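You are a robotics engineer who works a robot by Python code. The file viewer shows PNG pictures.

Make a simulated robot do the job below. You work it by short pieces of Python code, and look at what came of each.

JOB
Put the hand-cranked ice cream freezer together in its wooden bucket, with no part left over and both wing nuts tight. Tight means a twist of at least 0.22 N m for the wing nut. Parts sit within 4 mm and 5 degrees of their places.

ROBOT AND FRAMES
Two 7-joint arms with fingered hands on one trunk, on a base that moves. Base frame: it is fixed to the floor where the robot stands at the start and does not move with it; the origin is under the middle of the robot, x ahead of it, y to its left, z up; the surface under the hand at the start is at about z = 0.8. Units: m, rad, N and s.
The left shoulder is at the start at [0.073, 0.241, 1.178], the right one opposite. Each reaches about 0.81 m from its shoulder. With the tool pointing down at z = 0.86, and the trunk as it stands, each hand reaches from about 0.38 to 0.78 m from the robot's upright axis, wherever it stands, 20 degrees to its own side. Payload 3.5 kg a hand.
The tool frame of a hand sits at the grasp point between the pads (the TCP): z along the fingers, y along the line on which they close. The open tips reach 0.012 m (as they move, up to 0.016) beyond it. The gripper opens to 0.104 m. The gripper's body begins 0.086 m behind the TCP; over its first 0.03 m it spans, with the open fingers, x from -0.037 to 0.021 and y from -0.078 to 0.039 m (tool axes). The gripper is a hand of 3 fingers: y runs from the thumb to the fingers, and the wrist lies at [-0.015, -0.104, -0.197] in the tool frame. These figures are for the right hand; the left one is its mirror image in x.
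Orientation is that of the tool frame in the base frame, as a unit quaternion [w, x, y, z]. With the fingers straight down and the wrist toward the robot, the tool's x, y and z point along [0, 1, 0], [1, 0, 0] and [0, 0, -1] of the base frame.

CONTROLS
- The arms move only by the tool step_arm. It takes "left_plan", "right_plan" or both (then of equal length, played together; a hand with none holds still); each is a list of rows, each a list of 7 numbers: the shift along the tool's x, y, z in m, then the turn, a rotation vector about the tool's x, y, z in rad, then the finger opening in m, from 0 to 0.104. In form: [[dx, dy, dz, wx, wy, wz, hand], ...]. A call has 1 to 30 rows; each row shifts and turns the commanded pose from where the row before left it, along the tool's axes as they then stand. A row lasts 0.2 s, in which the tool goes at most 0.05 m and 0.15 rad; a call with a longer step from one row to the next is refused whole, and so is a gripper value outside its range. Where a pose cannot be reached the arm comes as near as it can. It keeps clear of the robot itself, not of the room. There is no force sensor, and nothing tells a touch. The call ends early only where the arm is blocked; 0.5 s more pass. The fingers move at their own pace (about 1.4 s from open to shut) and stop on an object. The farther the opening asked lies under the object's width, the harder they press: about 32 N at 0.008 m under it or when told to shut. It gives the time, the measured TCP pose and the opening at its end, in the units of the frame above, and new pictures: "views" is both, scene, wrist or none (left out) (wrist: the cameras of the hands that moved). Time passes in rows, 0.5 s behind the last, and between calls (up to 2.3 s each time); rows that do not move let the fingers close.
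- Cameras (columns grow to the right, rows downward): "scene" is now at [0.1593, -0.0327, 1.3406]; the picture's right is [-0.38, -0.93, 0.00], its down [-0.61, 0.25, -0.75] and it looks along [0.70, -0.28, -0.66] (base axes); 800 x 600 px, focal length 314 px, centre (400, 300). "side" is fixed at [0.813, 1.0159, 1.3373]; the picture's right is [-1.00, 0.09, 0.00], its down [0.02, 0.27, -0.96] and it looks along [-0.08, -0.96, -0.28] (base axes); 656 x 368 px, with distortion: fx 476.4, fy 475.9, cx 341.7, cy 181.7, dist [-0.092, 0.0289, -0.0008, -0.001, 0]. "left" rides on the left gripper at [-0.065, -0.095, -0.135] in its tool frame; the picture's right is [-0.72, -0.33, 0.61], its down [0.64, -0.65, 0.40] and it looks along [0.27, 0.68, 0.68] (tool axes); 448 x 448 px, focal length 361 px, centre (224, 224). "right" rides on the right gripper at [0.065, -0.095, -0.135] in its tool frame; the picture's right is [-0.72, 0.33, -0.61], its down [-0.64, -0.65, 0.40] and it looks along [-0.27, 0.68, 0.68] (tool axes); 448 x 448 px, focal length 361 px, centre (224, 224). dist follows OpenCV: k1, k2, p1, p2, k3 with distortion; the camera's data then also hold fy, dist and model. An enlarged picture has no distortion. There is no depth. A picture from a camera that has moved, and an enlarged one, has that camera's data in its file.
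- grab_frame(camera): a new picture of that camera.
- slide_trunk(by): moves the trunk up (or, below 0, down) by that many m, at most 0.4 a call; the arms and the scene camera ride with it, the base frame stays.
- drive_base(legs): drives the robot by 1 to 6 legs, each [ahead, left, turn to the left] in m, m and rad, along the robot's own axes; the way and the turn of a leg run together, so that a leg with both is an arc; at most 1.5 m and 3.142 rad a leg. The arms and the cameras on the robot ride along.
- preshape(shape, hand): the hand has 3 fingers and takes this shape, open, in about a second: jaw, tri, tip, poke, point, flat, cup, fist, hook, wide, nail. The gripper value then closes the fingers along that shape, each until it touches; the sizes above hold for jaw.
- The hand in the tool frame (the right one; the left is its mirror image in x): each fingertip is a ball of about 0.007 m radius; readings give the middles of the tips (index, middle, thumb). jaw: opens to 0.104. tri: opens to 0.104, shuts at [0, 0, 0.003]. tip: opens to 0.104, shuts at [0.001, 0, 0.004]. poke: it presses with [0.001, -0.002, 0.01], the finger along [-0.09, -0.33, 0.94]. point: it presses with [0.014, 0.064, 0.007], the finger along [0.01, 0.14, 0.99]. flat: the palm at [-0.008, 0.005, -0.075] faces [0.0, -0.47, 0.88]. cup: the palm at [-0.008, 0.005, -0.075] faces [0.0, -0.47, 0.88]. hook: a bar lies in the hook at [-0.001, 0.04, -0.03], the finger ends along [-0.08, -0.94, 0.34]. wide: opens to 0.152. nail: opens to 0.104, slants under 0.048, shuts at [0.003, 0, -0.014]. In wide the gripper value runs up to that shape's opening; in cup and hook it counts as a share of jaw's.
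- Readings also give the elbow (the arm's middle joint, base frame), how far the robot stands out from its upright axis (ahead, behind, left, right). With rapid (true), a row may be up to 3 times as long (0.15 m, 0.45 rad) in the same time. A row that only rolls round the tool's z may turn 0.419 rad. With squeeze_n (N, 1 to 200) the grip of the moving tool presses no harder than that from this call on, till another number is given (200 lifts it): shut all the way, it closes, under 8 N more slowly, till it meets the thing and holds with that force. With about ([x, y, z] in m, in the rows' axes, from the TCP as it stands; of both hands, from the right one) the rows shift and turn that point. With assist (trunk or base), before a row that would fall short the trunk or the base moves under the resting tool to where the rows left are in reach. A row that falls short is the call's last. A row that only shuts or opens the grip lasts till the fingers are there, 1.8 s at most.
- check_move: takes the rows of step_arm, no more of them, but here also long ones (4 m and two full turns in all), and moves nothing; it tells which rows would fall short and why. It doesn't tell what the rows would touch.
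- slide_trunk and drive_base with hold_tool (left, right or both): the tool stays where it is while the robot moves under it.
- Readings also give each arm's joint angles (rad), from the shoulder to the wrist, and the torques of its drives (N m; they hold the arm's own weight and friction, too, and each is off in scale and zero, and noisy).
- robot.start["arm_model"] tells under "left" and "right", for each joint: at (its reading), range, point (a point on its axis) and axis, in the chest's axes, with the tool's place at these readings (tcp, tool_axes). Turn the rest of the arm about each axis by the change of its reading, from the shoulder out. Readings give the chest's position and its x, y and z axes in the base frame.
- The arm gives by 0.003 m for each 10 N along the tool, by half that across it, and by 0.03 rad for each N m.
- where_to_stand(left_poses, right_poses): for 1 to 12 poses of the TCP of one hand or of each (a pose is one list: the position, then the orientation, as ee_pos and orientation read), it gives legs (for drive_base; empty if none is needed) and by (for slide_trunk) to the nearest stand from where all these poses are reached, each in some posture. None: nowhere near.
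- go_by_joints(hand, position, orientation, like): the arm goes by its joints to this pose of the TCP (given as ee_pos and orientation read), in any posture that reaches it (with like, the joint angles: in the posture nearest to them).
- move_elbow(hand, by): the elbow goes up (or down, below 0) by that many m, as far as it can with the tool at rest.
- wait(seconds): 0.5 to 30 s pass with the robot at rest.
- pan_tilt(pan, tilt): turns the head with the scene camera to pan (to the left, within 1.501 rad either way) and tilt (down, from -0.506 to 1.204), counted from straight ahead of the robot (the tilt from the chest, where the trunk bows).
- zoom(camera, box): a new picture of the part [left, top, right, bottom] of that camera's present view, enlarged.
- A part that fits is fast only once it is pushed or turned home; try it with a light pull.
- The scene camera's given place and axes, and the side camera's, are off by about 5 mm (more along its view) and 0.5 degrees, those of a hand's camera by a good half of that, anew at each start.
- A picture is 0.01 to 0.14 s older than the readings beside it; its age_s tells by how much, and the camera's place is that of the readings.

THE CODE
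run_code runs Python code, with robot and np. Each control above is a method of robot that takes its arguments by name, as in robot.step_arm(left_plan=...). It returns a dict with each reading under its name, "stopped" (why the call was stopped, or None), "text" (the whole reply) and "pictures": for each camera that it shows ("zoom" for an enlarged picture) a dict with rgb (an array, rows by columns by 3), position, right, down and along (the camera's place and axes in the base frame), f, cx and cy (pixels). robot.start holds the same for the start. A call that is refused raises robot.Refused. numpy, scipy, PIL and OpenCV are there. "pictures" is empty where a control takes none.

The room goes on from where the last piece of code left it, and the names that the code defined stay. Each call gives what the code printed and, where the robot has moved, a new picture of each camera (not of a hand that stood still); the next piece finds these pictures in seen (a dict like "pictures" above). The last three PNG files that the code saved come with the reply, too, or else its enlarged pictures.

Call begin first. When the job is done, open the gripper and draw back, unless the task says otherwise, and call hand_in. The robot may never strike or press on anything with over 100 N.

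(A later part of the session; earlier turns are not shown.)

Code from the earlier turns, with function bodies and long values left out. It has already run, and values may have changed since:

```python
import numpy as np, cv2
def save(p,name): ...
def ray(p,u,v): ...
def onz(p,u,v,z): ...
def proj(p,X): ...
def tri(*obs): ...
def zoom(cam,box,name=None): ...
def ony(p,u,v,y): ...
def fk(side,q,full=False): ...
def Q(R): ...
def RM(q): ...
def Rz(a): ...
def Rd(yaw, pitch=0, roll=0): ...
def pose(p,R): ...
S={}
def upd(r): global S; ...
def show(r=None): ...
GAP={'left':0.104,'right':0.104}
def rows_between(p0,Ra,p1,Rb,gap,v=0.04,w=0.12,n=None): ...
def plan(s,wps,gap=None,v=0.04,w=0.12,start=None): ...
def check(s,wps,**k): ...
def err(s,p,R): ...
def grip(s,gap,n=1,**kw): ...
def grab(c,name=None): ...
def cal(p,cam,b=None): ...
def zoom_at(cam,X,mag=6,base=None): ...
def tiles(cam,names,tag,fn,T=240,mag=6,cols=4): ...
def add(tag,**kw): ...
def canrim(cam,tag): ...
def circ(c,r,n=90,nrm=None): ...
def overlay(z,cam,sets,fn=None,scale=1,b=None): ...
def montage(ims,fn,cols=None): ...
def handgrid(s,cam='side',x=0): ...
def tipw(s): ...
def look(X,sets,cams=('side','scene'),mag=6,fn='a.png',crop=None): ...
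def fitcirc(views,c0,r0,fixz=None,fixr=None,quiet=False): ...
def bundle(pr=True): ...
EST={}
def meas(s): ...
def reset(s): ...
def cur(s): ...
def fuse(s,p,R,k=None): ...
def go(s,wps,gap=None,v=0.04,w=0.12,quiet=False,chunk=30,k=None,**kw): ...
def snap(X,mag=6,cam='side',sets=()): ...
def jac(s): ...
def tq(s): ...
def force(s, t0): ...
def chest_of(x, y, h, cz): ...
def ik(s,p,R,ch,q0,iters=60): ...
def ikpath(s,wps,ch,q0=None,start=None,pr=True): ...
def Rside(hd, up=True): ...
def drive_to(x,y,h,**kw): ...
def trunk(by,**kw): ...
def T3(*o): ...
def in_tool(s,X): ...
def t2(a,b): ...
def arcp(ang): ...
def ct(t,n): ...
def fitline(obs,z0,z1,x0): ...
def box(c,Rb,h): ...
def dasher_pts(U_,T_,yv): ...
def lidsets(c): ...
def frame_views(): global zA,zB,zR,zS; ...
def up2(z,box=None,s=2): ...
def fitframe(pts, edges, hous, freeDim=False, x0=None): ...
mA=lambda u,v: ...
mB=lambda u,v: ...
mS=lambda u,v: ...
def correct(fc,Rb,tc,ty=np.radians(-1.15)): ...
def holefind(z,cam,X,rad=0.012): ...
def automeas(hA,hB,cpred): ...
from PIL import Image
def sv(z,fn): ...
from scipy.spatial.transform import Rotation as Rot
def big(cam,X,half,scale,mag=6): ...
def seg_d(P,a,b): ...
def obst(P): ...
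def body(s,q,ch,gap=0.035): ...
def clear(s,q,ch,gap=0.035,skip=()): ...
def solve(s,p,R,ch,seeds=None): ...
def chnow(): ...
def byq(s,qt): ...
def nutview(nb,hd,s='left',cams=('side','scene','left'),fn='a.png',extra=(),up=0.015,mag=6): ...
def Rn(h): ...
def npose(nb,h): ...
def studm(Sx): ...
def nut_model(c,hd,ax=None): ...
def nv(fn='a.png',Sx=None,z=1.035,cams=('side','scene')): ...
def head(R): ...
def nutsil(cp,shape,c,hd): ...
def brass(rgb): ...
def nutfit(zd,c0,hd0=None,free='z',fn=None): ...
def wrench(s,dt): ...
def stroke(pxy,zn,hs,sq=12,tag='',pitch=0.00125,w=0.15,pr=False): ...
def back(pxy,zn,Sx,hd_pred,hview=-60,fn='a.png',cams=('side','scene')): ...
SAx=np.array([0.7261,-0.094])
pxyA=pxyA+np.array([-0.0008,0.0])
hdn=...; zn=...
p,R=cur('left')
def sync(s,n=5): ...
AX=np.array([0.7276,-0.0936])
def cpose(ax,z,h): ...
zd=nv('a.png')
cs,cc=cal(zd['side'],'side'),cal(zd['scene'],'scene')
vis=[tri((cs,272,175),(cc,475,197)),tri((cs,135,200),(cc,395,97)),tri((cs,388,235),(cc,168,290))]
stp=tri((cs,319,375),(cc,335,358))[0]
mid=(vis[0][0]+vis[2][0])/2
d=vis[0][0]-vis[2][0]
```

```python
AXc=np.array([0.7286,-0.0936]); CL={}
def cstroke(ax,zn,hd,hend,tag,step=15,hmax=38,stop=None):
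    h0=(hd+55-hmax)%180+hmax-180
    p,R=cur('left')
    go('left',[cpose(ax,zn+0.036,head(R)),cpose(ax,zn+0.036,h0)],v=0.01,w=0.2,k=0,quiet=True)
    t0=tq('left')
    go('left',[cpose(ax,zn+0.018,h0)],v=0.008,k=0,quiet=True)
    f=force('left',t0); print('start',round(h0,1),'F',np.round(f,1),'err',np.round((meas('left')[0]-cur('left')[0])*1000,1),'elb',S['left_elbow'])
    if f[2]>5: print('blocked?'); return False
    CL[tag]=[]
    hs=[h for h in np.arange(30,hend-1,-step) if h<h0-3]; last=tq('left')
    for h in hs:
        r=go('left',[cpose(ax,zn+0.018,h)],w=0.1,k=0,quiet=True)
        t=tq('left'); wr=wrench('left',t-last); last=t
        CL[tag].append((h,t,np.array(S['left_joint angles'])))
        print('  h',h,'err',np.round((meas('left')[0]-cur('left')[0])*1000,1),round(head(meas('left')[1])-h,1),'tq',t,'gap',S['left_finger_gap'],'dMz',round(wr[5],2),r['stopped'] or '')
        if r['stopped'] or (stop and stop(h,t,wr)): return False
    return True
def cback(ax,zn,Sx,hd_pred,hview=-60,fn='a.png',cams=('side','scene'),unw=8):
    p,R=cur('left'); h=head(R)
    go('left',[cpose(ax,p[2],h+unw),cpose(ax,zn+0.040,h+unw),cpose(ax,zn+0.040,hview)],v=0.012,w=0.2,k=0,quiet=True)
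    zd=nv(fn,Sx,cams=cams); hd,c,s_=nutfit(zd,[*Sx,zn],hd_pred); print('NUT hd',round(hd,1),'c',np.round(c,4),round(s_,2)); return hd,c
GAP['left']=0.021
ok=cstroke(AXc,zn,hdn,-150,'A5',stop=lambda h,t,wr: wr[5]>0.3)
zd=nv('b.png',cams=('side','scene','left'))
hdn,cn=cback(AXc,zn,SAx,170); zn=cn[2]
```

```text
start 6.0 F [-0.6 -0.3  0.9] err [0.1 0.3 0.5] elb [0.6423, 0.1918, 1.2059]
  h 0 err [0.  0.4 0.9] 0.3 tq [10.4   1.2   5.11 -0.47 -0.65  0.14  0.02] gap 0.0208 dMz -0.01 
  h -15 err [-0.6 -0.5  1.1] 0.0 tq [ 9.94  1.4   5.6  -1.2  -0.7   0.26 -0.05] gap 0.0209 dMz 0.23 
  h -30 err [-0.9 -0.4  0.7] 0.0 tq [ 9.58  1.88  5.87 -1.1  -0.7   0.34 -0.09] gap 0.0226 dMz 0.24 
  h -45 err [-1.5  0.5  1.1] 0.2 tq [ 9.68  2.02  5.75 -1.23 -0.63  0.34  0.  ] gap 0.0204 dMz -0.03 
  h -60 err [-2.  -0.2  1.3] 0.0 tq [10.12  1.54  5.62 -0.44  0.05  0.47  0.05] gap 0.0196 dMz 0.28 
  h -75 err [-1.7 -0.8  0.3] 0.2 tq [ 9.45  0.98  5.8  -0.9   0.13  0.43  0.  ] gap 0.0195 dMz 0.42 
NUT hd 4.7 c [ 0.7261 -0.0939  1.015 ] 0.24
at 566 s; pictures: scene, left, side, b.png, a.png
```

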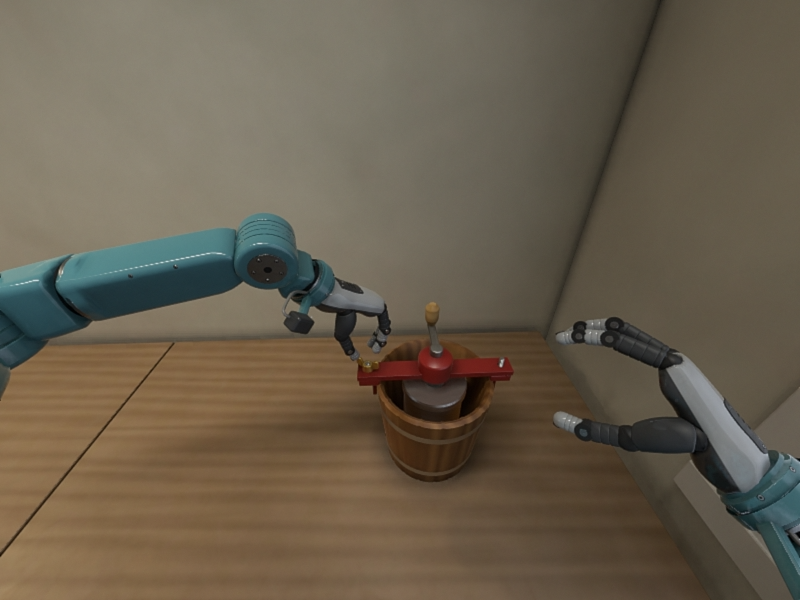

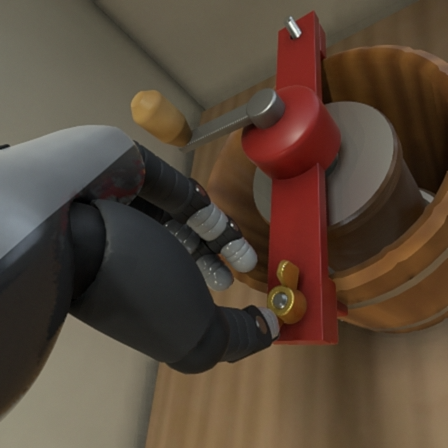

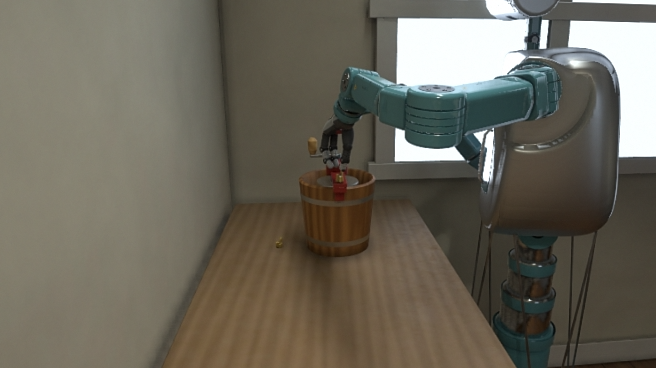

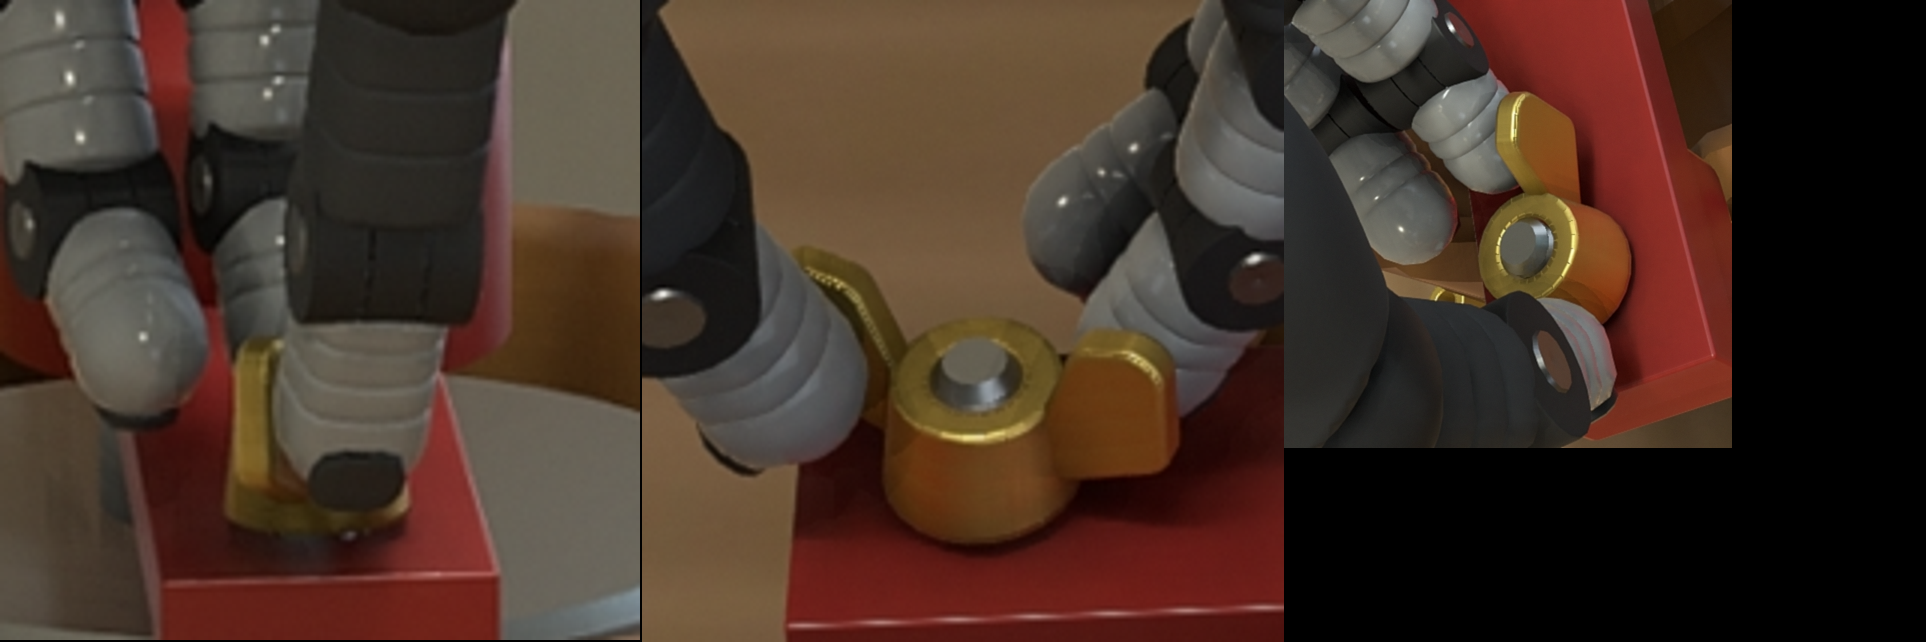

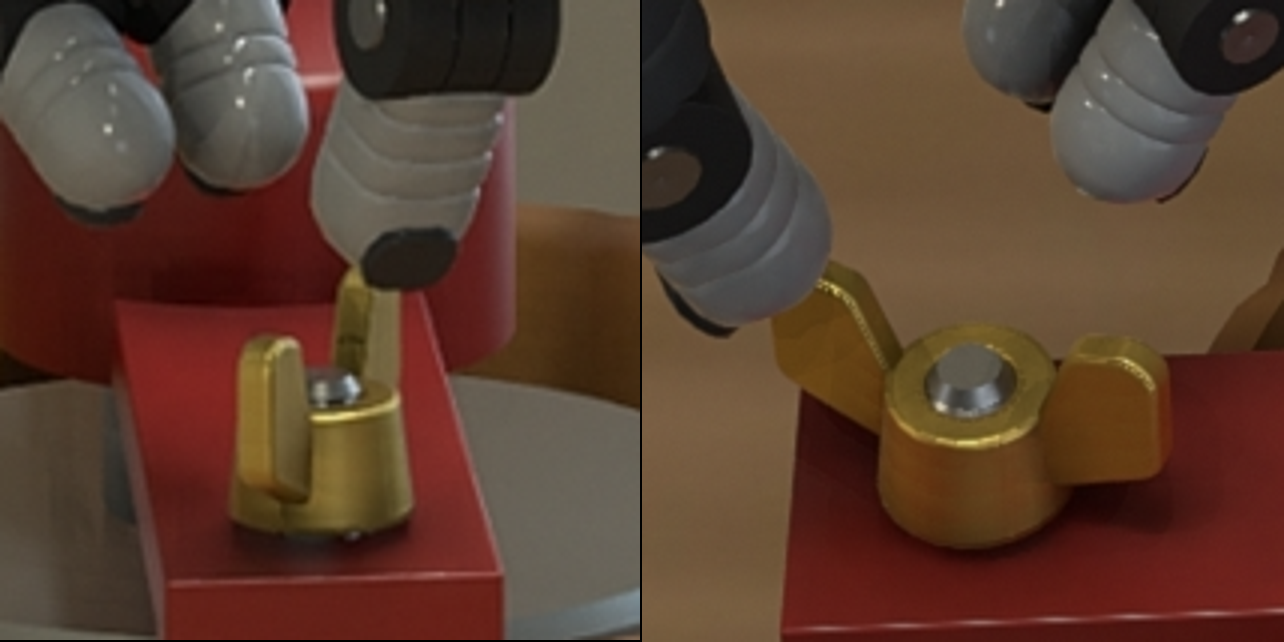

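```python
stop7=lambda h,t,wr: t[6]<-0.2
hdn,cn,s_=nutfit(nv(),[*SAx,1.015]); print(hdn,cn,s_); zn=cn[2]
ok=cstroke(AXc+[0.0005,0],zn,hdn,-150,'A6',stop=stop7)
hdn,cn=cback(AXc,zn,SAx,None); zn=cn[2]
if ok:
    ok=cstroke(AXc+[0.0005,0],zn,hdn,-150,'A7',stop=stop7,step=12,hmax=48)
    if ok: hdn,cn=cback(AXc,zn,SAx,None); zn=cn[2]
```

```text
66.42648440383886 [ 0.7265 -0.094   1.0147] 0.46191501418496345
start -58.6 F [ 0.   0.1 -0.9] err [-2.4 -1.  -0.5] elb [0.6023, 0.2716, 1.2192]
  h -75 err [-1.   1.5 -0.2] -0.3 tq [ 9.82  0.98  6.18 -1.23 -0.08  0.57 -0.06] gap 0.0217 dMz 0.6 
  h -90 err [-0.9 -0.5  0.3] 0.1 tq [10.04  1.75  5.6  -0.64  0.01  0.58  0.01] gap 0.0221 dMz -0.5 
  h -105 err [0.  0.1 1.4] -0.1 tq [12.82  0.84  6.45 -0.65  0.21  0.91  0.  ] gap 0.0222 dMz 0.35 
  h -120 err [-0.1  1.2  0.6] 0.2 tq [12.46  0.87  5.78 -0.46  0.49  0.44  0.  ] gap 0.0215 dMz 0.25 
  h -135 err [-0.3 -0.8  0.3] 0.1 tq [12.84  0.35  5.61 -0.29  0.68  0.27 -0.07] gap 0.0225 dMz 0.33 
  h -150 err [-1.  -0.3  1. ] -0.2 tq [13.28  1.39  4.96 -0.01  0.44 -0.08  0.04] gap 0.0211 dMz -0.33 
NUT hd 172.1 c [ 0.7263 -0.0941  1.0146] 0.59
start 47.1 F [-1.2 -0.3  1.2] err [-2.6  0.2  0. ] elb [0.6554, 0.118, 1.2853]
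  h 30 err [-1.1 -0.5  0.4] -0.1 tq [11.95 -0.86  4.81 -2.1  -0.31 -0.53  0.02] gap 0.0209 dMz -0.54 
  h 18 err [-1.7  0.8  0. ] -0.0 tq [11.97 -0.19  4.45 -1.91 -0.62 -0.59 -0.07] gap 0.0225 dMz 0.5 
  h 6 err [-0.1  0.   0.1] 0.2 tq [11.05 -0.72  4.62 -2.03 -0.58 -0.56 -0.04] gap 0.0212 dMz -0.31 
  h -6 err [-0.3 -0.2  0. ] 0.2 tq [10.54 -1.34  5.3  -2.17 -0.93 -0.18  0.03] gap 0.0209 dMz -0.06 
  h -18 err [-1.3 -1.   1.8] 0.2 tq [10.82 -0.89  5.27 -2.05 -0.84  0.01 -0.09] gap 0.0219 dMz 0.45 
  h -30 err [-1.6 -1.2  2.3] 0.3 tq [10.39 -2.02  5.08 -1.65 -0.45  0.03 -0.09] gap 0.0211 dMz -0.26 
  h -42 err [-0.6 -1.5  0.7] 0.1 tq [10.59 -1.51  5.54 -2.26 -0.49  0.37 -0.08] gap 0.0228 dMz 0.41 
  h -54 err [-1.4 -0.5 -1. ] -0.0 tq [10.43 -2.26  5.75 -2.05 -0.47  0.38 -0.05] gap 0.0224 dMz -0.16 
  h -66 err [-1.4  0.2  0.2] 0.2 tq [ 9.93 -2.9   6.15 -2.24 -0.25  0.78  0.01] gap 0.0209 dMz 0.36 
  h -78 err [-1.4  0.2 -0.9] -0.2 tq [ 9.95 -1.78  5.71 -1.97 -0.14  0.79 -0.07] gap 0.021 dMz 0.03 
  h -90 err [ 0.1 -0.9  0.1] -0.1 tq [11.51 -2.04  6.24 -1.78  0.04  0.84 -0.01] gap 0.0207 dMz -0.07 
  h -102 err [-1.8 -0.6  0.9] 0.1 tq [11.54 -1.91  6.63 -1.8   0.38  0.69 -0.05] gap 0.0206 dMz 0.36 
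  h -114 err [-1.4  0.3  0.7] -0.1 tq [11.69 -1.1   6.26 -1.92  0.56  0.35 -0.08] gap 0.021 dMz 0.12 
  h -126 err [-1.1  0.8  1.7] 0.0 tq [12.11 -1.47  5.91 -1.75  0.62  0.21 -0.04] gap 0.023 dMz 0.09 
  h -138 err [-1.2  1.3  2. ] 0.1 tq [12.99 -0.85  5.81 -1.29  0.47  0.15  0.01] gap 0.0224 dMz -0.52 
  h -150 err [-1.1 -0.5 -0.2] -0.0 tq [13.03  0.01  4.67 -1.27  0.29 -0.33  0.06] gap 0.018 dMz -0.06 
NUT hd 172.0 c [ 0.7265 -0.094   1.014 ] 0.59
at 600 s; pictures: scene, side, a.png
```

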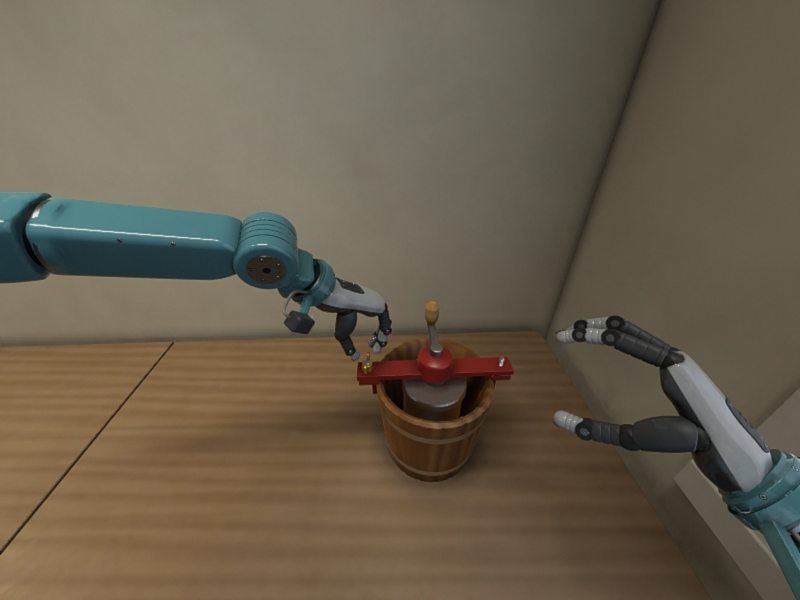

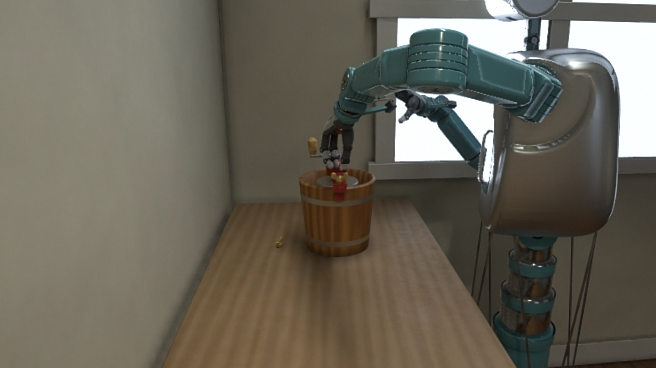

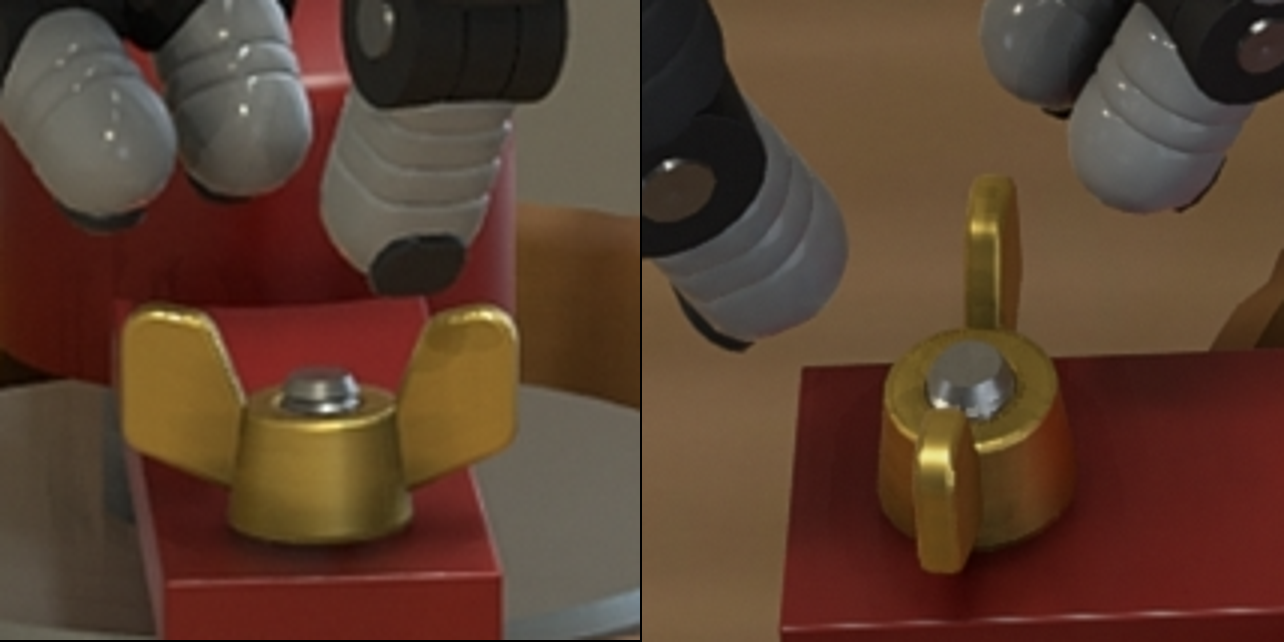

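```python
upd(robot.move_elbow(hand='left',by=-0.06))
AXc=np.array([0.7288,-0.0937])
ok=cstroke(AXc,zn,hdn,-150,'A8',stop=stop7,step=6,hmax=48)
if ok: hdn,cn=cback(AXc,zn,SAx,None); zn=cn[2]
else: zd=nv('a.png',cams=('side','scene','left'))
```

```text
start 47.0 F [ 0.2 -0.1  0.1] err [-1.8  0.6 -1.4] elb [0.6508, 0.1103, 1.3102]
  h 30 err [-1.  -1.7  0.3] 0.3 tq [12.46 -0.1   4.65 -1.63 -0.45 -0.4   0.03] gap 0.0224 dMz 0.1 
  h 24 err [-1.4 -2.2  0.4] 0.2 tq [11.25 -0.66  4.85 -2.34 -0.41 -0.32 -0.01] gap 0.0211 dMz -0.49 
  h 18 err [-1.4 -2.1  0.5] -0.0 tq [11.89 -0.73  4.33 -1.72 -0.48 -0.3  -0.07] gap 0.0205 dMz 0.33 
  h 12 err [-0.7  1.   0. ] 0.1 tq [11.22 -0.44  4.75 -1.72 -0.65 -0.41 -0.01] gap 0.0229 dMz 0.01 
  h 6 err [-0.9  0.8 -0.1] 0.2 tq [11.61 -0.59  4.96 -1.8  -0.69 -0.14 -0.09] gap 0.0219 dMz 0.17 
  h 0 err [0.1 0.  0.7] -0.2 tq [10.93 -0.27  4.78 -2.51 -0.64 -0.45 -0.07] gap 0.0222 dMz -0.25 
  h -6 err [-0.3 -1.4  0.5] 0.1 tq [11.03 -0.25  5.12 -2.32 -0.94 -0.46 -0.01] gap 0.0221 dMz 0.01 
  h -12 err [-1.1 -1.2  0.5] 0.2 tq [10.86 -0.8   5.15 -2.13 -0.92 -0.08 -0.07] gap 0.0227 dMz 0.12 
  h -18 err [-0.8  0.5  1.6] 0.3 tq [11.1  -0.83  5.53 -2.44 -0.89 -0.09 -0.01] gap 0.0226 dMz -0.1 
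  h -24 err [-0.3  0.7  0.5] 0.3 tq [10.69 -0.71  5.32 -2.64 -0.77 -0.08 -0.14] gap 0.0221 dMz 0.23 
  h -30 err [-0.1  0.6  0.2] 0.0 tq [10.8  -1.06  5.31 -2.6  -0.74  0.05 -0.08] gap 0.0221 dMz -0.08 
  h -36 err [ 0.4 -0.3 -0.1] 0.1 tq [10.86 -1.22  5.31 -2.65 -0.7   0.18 -0.12] gap 0.0221 dMz 0.14 
  h -42 err [-0.7  0.3  0.5] 0.0 tq [10.63 -1.4   5.38 -2.62 -0.62  0.19 -0.14] gap 0.024 dMz 0.04 
  h -48 err [-0.3  1.3  1.1] 0.2 tq [10.15 -1.76  5.61 -2.86 -0.54  0.4  -0.1 ] gap 0.0216 dMz 0.13 
  h -54 err [-1.   0.3  0.4] 0.0 tq [ 9.57 -2.66  6.   -2.56 -0.45  0.64 -0.09] gap 0.0213 dMz 0.02 
  h -60 err [-0.2  1.4  0.7] 0.0 tq [ 9.9  -1.97  6.09 -2.73 -0.4   0.69 -0.11] gap 0.0231 dMz 0.19 
  h -66 err [0.5 1.7 1.3] 0.1 tq [10.08 -2.68  6.12 -2.64 -0.27  0.83 -0.06] gap 0.0231 dMz 0.07 
  h -72 err [2.  1.3 0.8] -0.1 tq [10.4  -2.37  6.35 -2.15 -0.35  0.76 -0.05] gap 0.0214 dMz -0.39 
  h -78 err [1.3 0.3 0.9] 0.1 tq [10.68 -2.24  6.29 -2.46 -0.07  0.89 -0.09] gap 0.0234 dMz 0.53 
  h -84 err [ 1.2 -1.1  0.6] 0.2 tq [10.88 -2.65  6.34 -2.17  0.02  0.86 -0.06] gap 0.0215 dMz -0.02 
  h -90 err [ 1.  -1.1  0.6] 0.2 tq [10.89 -2.48  6.63 -2.15  0.23  0.85 -0.07] gap 0.0232 dMz 0.2 
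  h -96 err [ 0.6 -0.4  1. ] -0.2 tq [10.91 -1.71  6.52 -1.9   0.37  0.81 -0.05] gap 0.022 dMz -0.21 
  h -102 err [-1.1  0.1  0.1] 0.1 tq [11.98 -1.35  6.66 -1.58  0.32  0.71 -0.04] gap 0.0227 dMz -0.32 
  h -108 err [-0.7 -1.2  1.1] 0.2 tq [12.1  -1.4   6.18 -1.57  0.38  0.69  0.02] gap 0.0223 dMz -0.03 
  h -114 err [-0.2 -1.3  0.7] -0.0 tq [11.8  -1.81  6.37 -2.19  0.44  0.55 -0.13] gap 0.0233 dMz 0.78 
  h -120 err [ 0.4 -1.1  0.4] 0.1 tq [12.28 -1.63  6.51 -2.32  0.43  0.63 -0.15] gap 0.0227 dMz -0.05 
  h -126 err [ 0.2 -0.3  0.9] 0.3 tq [13.24 -0.34  5.83 -1.57  0.37  0.5  -0.03] gap 0.0224 dMz -0.97 
  h -132 err [ 0.7 -0.3  0.4] 0.3 tq [12.47 -1.26  5.81 -2.03  0.4   0.32 -0.13] gap 0.0208 dMz 0.84 
  h -138 err [ 1.3 -1.   0.8] -0.2 tq [12.9  -1.38  5.76 -1.61  0.66  0.24 -0.07] gap 0.0214 dMz -0.16 
  h -144 err [ 1.  -1.2  0.3] 0.3 tq [13.69 -0.35  5.35 -1.44  0.59 -0.12  0.03] gap 0.0226 dMz -0.35 
  h -150 err [ 0.8  0.3 -1.1] 0.3 tq [13.44 -0.85  4.9  -1.23  0.52  0.08 -0.01] gap 0.0209 dMz 0.01 
NUT hd 173.2 c [ 0.7266 -0.0942  1.0133] 0.57
at 634 s; pictures: scene, side, a.png
```

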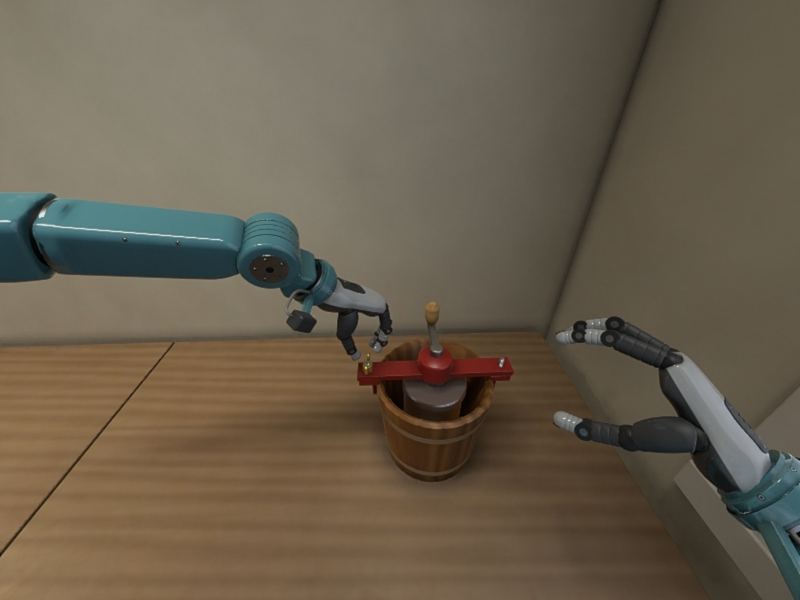

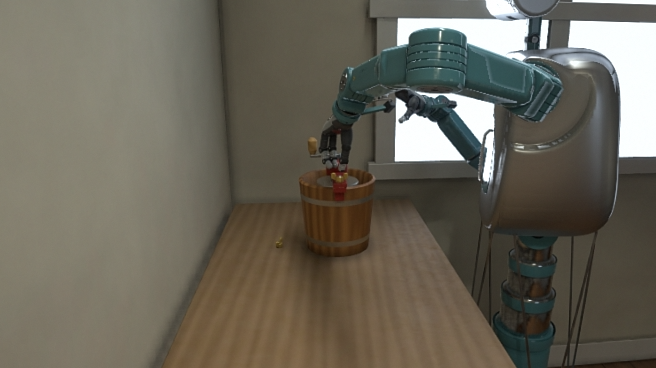

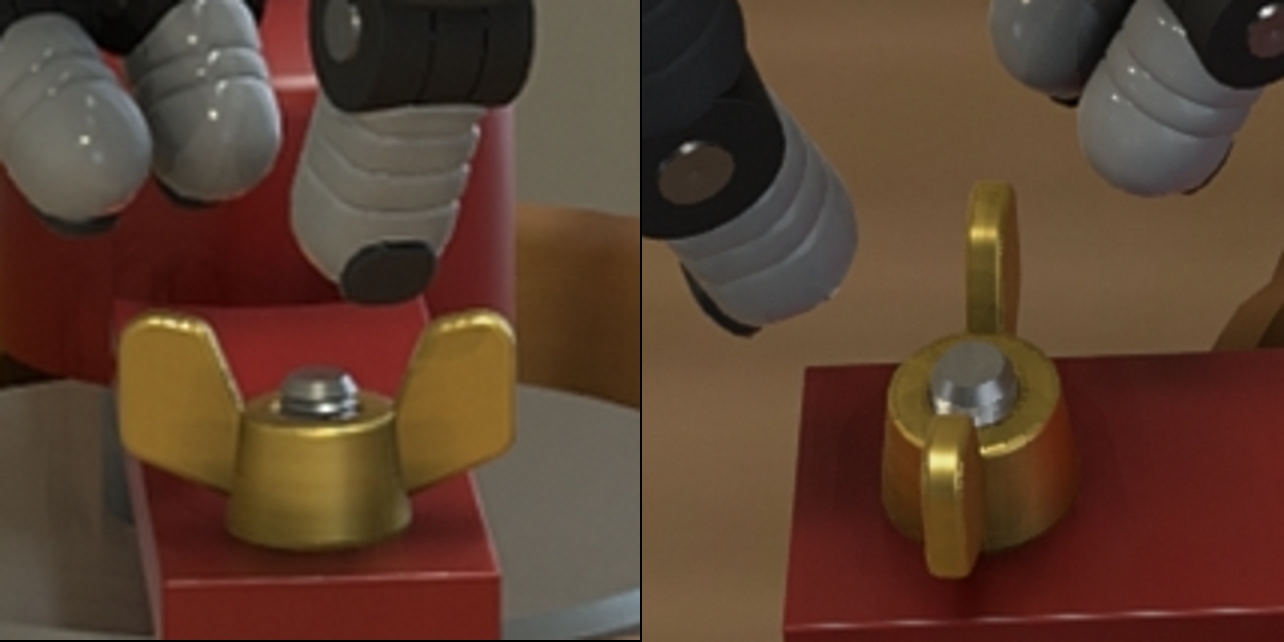

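```python
upd(robot.move_elbow(hand='left',by=-0.06))
sync('left')
AXc=np.array([0.7275,-0.0937])
ok=cstroke(AXc,zn,hdn,-150,'A9',stop=stop7,step=6,hmax=49)
if ok: hdn,cn=cback(AXc,zn,SAx,None); zn=cn[2]
else: zd=nv('a.png',cams=('side','scene','left'))
```

```text
sync [ 0.7326 -0.0924  1.0544] sd [0.5 0.5 0.3]
start 48.2 F [-0.1 -0.1 -0.1] err [-0.4 -0.8 -1. ] elb [0.6539, 0.1077, 1.3048]
  h 30 err [-0.5  0.1 -0.7] -0.0 tq [12.51 -0.35  5.03 -1.79 -0.53 -0.06 -0.01] gap 0.0203 dMz 0.28 
  h 24 err [-0.4 -0.5 -1.9] 0.2 tq [11.67 -0.91  5.31 -1.63 -0.31  0.09  0.03] gap 0.0232 dMz -0.26 
  h 18 err [-0.9 -1.4 -0.9] -0.0 tq [11.25 -0.78  5.16 -1.7  -0.57  0.01 -0.01] gap 0.0198 dMz 0.12 
  h 12 err [-0.2  0.1  1. ] 0.2 tq [11.73 -1.07  4.95 -1.53 -0.65  0.06 -0.05] gap 0.0214 dMz 0.07 
  h 6 err [-0.1  0.3 -0. ] -0.0 tq [11.05 -1.91  5.84 -2.12 -0.81  0.1   0.05] gap 0.0214 dMz -0.57 
  h 0 err [-0.1  0.5 -0.1] -0.2 tq [10.82 -1.09  5.42 -1.85 -0.67  0.12  0.05] gap 0.0217 dMz 0.36 
  h -6 err [ 1.8 -0.1  3. ] 0.0 tq [11.06 -1.05  4.92 -1.51 -0.47 -0.12 -0.03] gap 0.0217 dMz -0.02 
  h -12 err [-1.  -0.1  0.7] 0.1 tq [10.06 -1.33  4.85 -1.44 -0.31  0.2  -0.08] gap 0.0203 dMz 0.12 
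  h -18 err [-0.7  0.2 -0.4] 0.0 tq [10.3  -1.53  5.29 -1.29 -0.45  0.23  0.04] gap 0.0227 dMz -0.2 
  h -24 err [-0.8  0.2 -0. ] 0.1 tq [10.22 -1.79  5.18 -1.54 -0.44  0.5  -0.01] gap 0.0208 dMz 0.19 
  h -30 err [-0.9 -0.3 -0.7] 0.2 tq [10.36 -1.9   5.53 -1.44 -0.28  0.49 -0.03] gap 0.0233 dMz 0.01 
  h -36 err [-0.9  0.2 -0.7] 0.2 tq [ 9.41 -2.45  5.37 -1.86 -0.43  0.53  0.05] gap 0.0198 dMz -0.23 
  h -42 err [ 1.3 -0.7  0.3] 0.2 tq [10.72 -1.42  5.75 -1.94 -0.51  0.21 -0.03] gap 0.0218 dMz 0.09 
  h -48 err [ 0.2 -0.2 -0.9] 0.3 tq [ 9.88 -2.02  5.76 -2.   -0.28  0.71 -0.04] gap 0.0236 dMz 0.43 
  h -54 err [ 0.4 -0.3 -0.5] 0.1 tq [ 9.52 -2.65  5.68 -2.38 -0.51  0.51 -0.02] gap 0.0206 dMz -0.31 
  h -60 err [-0.4 -1.8  0.2] 0.1 tq [10.39 -2.79  5.76 -1.96 -0.12  0.67 -0.02] gap 0.0196 dMz 0.36 
  h -66 err [-0.4 -1.9 -0. ] 0.2 tq [10.18 -1.99  6.14 -1.81  0.    0.84 -0.05] gap 0.0232 dMz 0.2 
  h -72 err [-0.5 -1.5 -0. ] -0.2 tq [ 9.87 -1.81  5.65 -2.22 -0.13  0.7  -0.03] gap 0.0208 dMz -0.06 
  h -78 err [ 0.5 -0.9  0.1] 0.0 tq [10.18 -2.66  6.34 -2.23  0.06  0.67 -0.08] gap 0.0232 dMz 0.47 
  h -84 err [ 1.1 -1.9  1.6] -0.2 tq [10.56 -1.59  6.2  -1.9   0.19  0.67 -0.07] gap 0.0228 dMz -0.23 
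  h -90 err [ 1.6 -2.   2.1] 0.1 tq [11.02 -2.13  5.67 -2.02 -0.03  0.73 -0.01] gap 0.0202 dMz -0.23 
  h -96 err [-0.5 -1.7  0.3] 0.2 tq [10.84 -1.8   6.11 -1.91  0.14  0.82 -0.04] gap 0.0218 dMz 0.04 
  h -102 err [-0.7 -1.7  0.3] -0.1 tq [11.11 -1.73  6.2  -1.86  0.39  0.62 -0.03] gap 0.0218 dMz 0.22 
  h -108 err [-0.7 -1.4 -0.1] 0.2 tq [12.02 -1.78  6.16 -1.5   0.42  0.66  0.  ] gap 0.0218 dMz -0.28 
  h -114 err [ 0.8 -1.4 -0.1] 0.1 tq [11.73 -1.88  6.52 -2.15  0.46  0.79 -0.16] gap 0.0213 dMz 0.53 
  h -120 err [ 0.6 -1.3  0.1] -0.1 tq [12.91 -1.21  6.67 -1.76  0.44  0.94 -0.11] gap 0.0212 dMz -0.67 
  h -126 err [-0.5 -0.4 -0.7] 0.3 tq [12.98 -1.75  6.87 -1.91  0.74  0.59 -0.15] gap 0.022 dMz 0.63 
  h -132 err [-0.5 -0.2 -0.7] 0.1 tq [13.29 -1.88  6.59 -2.01  0.68  0.69 -0.22] gap 0.021 dMz 0.07
at 667 s; pictures: scene, left, side, a.png
```

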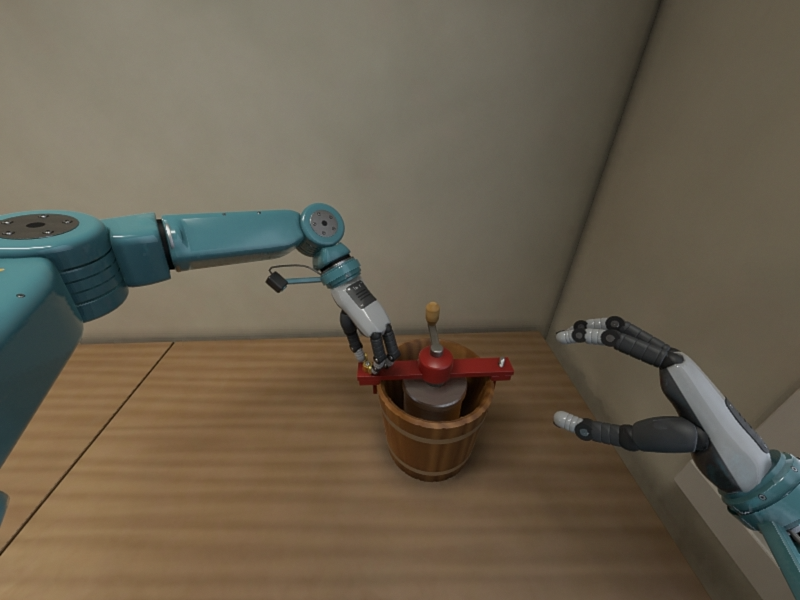

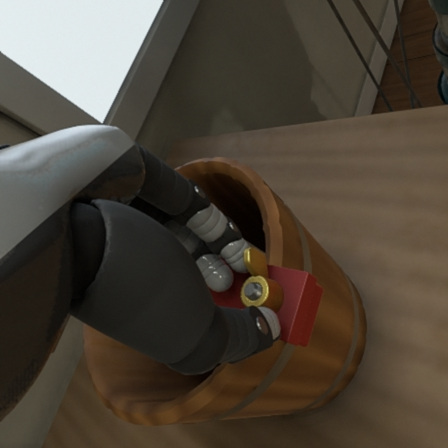

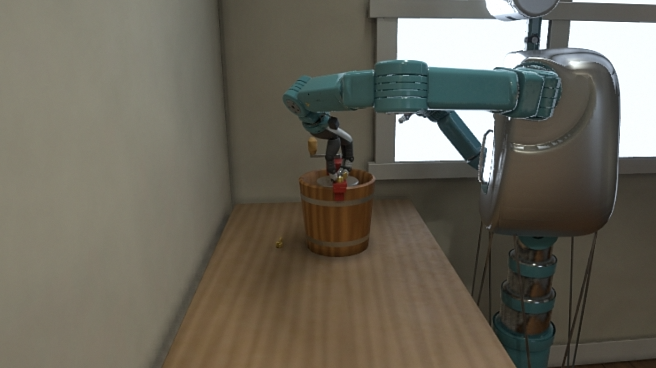

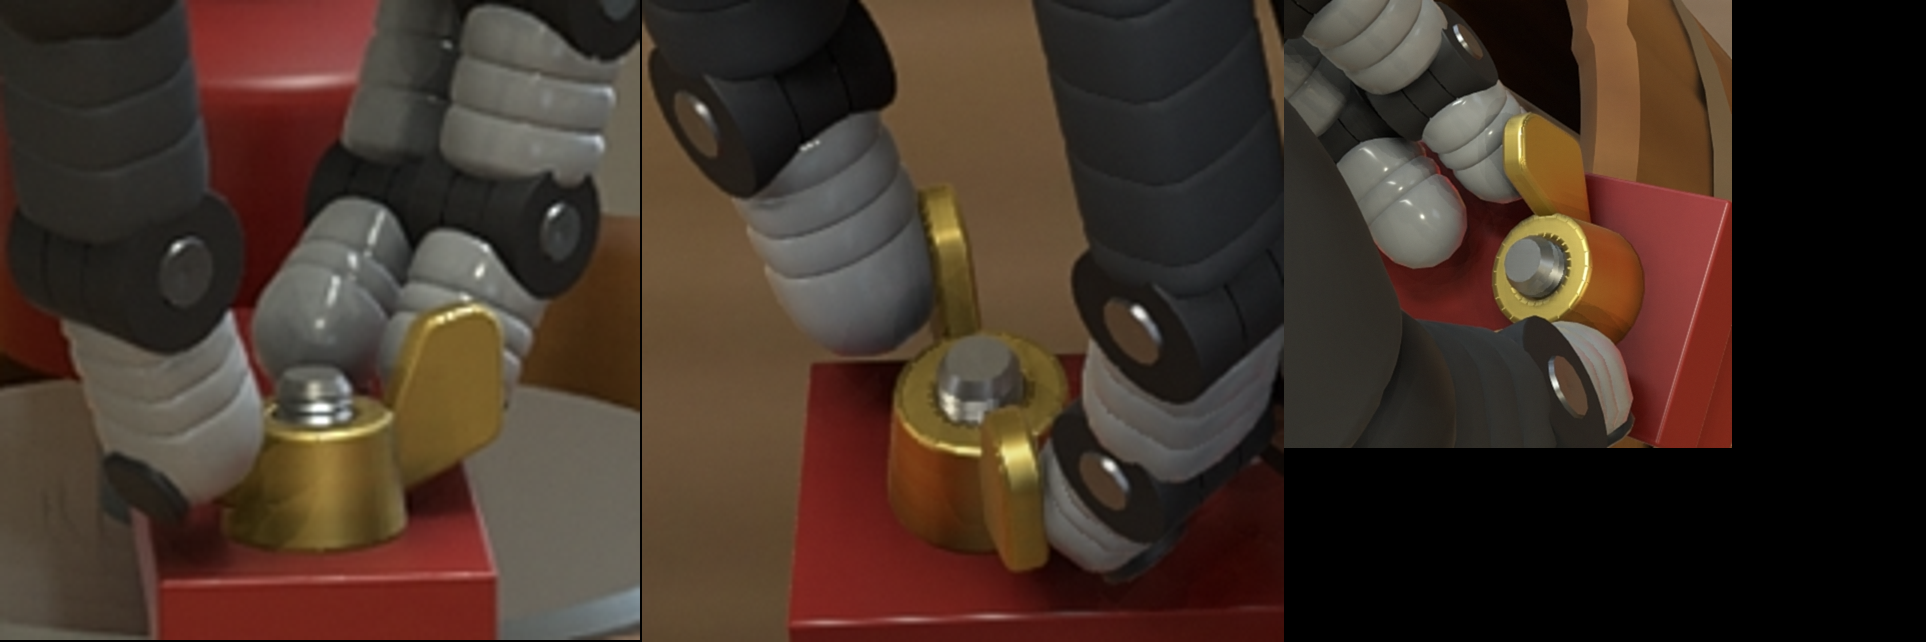

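```python
def tavg(s,n=4):
    T=[tq(s)]
    for i in range(n-1): upd(robot.wait(seconds=0.5)); T.append(tq(s))
    return np.mean(T,0),np.std(T,0)
def wingang(Sx,zn,hd0=None,cams=('side','scene')):
    zd=nv('a.png',Sx,cams=cams); V=[(cal(z,k),brass(z['rgb'])) for k,z in zd.items()]
    return zd
m,sd=tavg('left'); print(-132,np.round(m,2),np.round(sd,2))
ims=[Image.fromarray(nv()['scene']['rgb'])]
for h in (-136,-140,-144):
    go('left',[cpose(AXc,zn+0.018,h)],w=0.05,k=0,quiet=True)
    m,sd=tavg('left'); print(h,np.round(m,2),np.round(sd,2),'err',np.round((meas('left')[0]-cur('left')[0])*1000,1),round(head(meas('left')[1])-h,1),S['left_finger_gap'])
    ims.append(Image.fromarray(nv()['scene']['rgb']))
    if m[6]<-0.42: break
montage(ims,'a.png',cols=2)
```

```text
-132 [13.16 -1.68  6.4  -1.91  0.63  0.74 -0.19] [0.13 0.19 0.12 0.07 0.04 0.03 0.02]
-136 [13.46 -1.37  6.12 -1.83  0.54  0.71 -0.17] [0.18 0.1  0.18 0.17 0.04 0.03 0.03] err [ 0.  -0.4 -0.5] 0.4 0.0194
-140 [13.88 -1.8   6.56 -1.78  0.8   0.7  -0.19] [0.19 0.16 0.06 0.13 0.04 0.05 0.02] err [-0.1 -0.4 -0.4] 0.2 0.0211
-144 [14.04 -1.68  6.38 -1.77  0.68  0.63 -0.2 ] [0.29 0.27 0.18 0.24 0.04 0.06 0.02] err [ 0.  -0.1 -0.6] 0.2 0.0208
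at 676 s; pictures: scene, left, side, a.png
```

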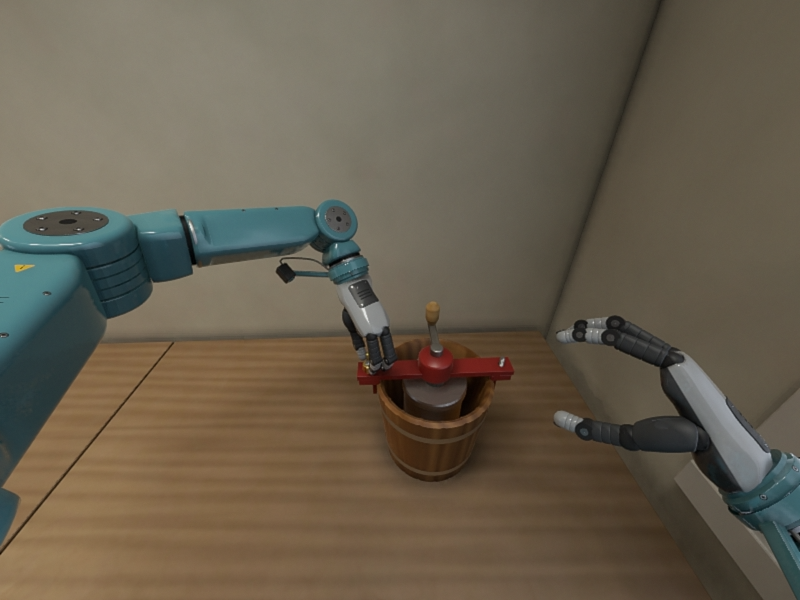

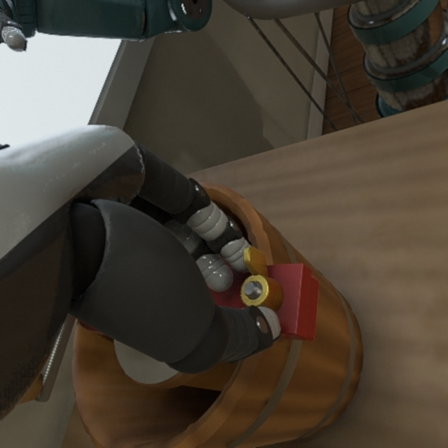

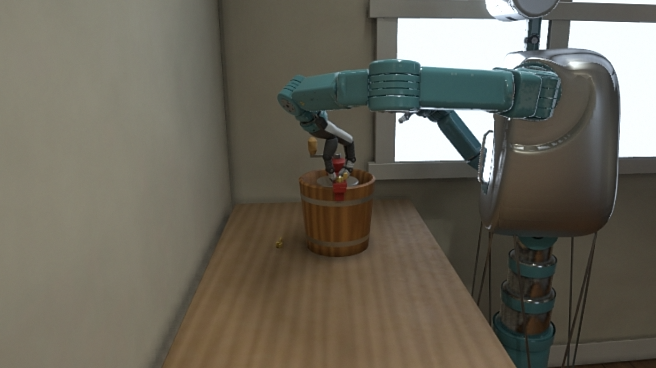

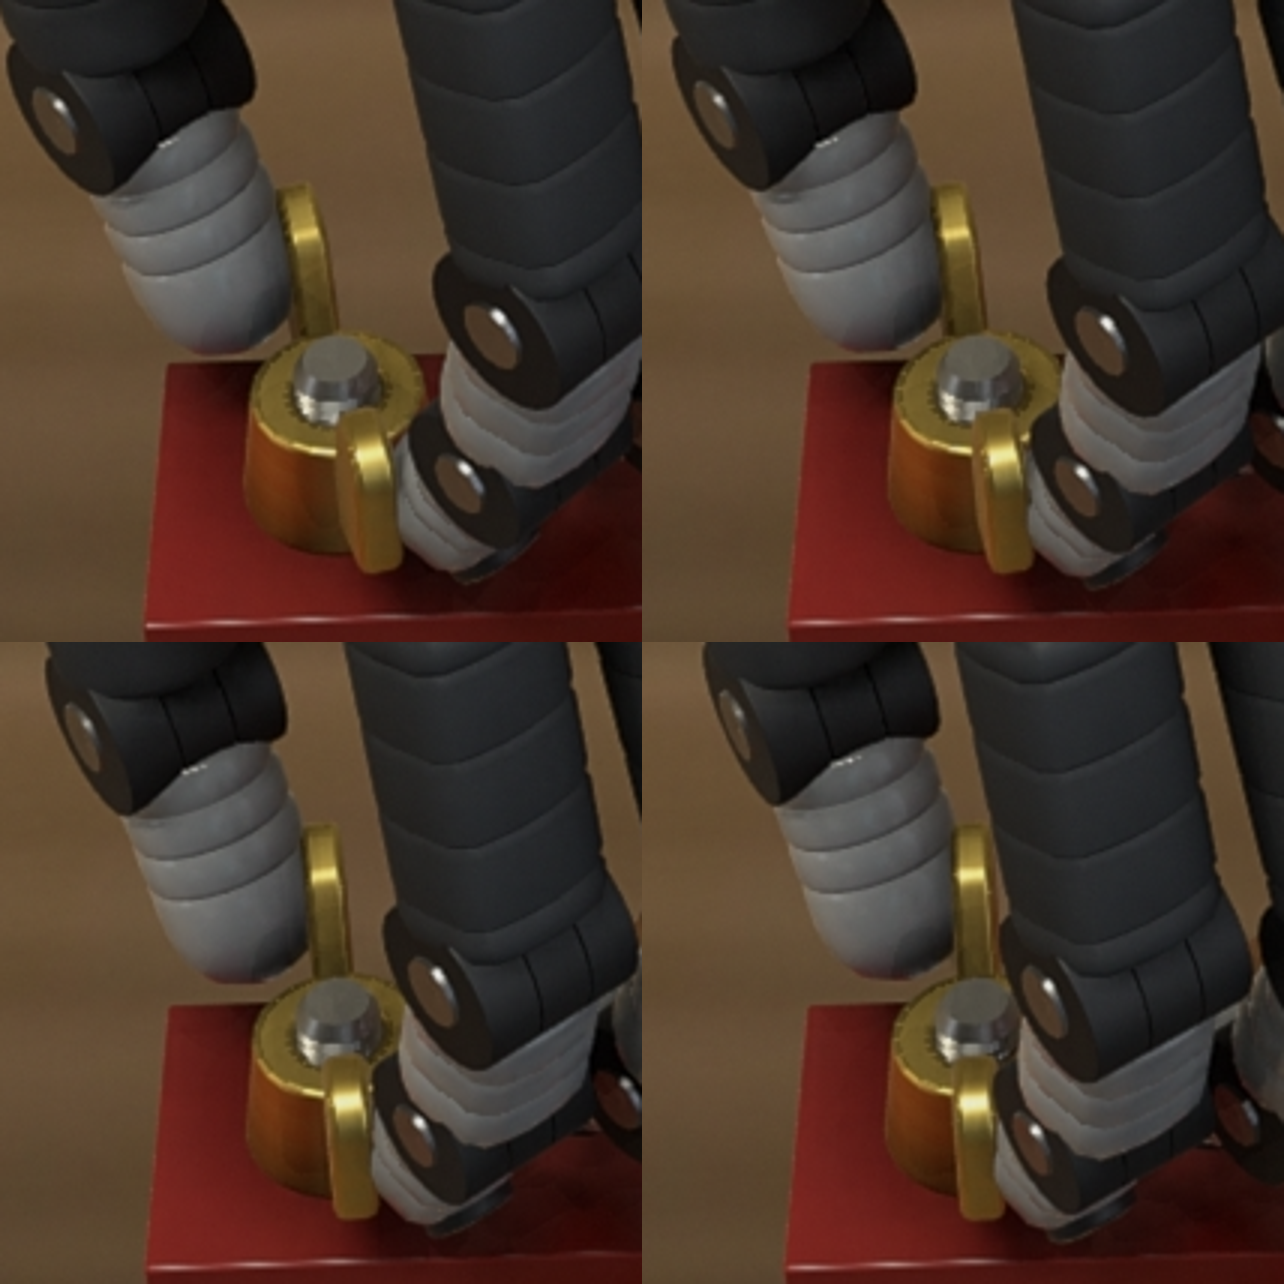

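```python
for h in (-150,-156):
    go('left',[cpose(AXc,zn+0.018,h)],w=0.05,k=0,quiet=True)
    m,sd=tavg('left'); print(h,np.round(m,2),'err',np.round((meas('left')[0]-cur('left')[0])*1000,1),round(head(meas('left')[1])-h,1),S['left_finger_gap'])
    if m[6]<-0.42: break
mload=m
go('left',[cpose(AXc,zn+0.018,h+14),cpose(AXc,zn+0.018,h+10)],w=0.05,k=0,quiet=True)
m,sd=tavg('left'); print('unloaded',h+10,np.round(m,2))
hdn,cn=cback(AXc,zn,SAx,None,unw=0); print(cn)
```

```text
-150 [14.33 -1.92  6.4  -1.67  0.8   0.83 -0.27] err [ 1.9  0.2 -0.8] 0.1 0.0204
-156 [15.05 -1.45  6.36 -1.78  0.75  0.44 -0.23] err [ 0.8 -1.5  1.1] 0.2 0.0212
unloaded -146 [13.27 -1.52  5.53 -1.36  0.76  0.27 -0.07]
NUT hd 170.7 c [ 0.7267 -0.094   1.0129] 0.57
[ 0.7267 -0.094   1.0129]
at 687 s; pictures: scene, left, side, a.png
```

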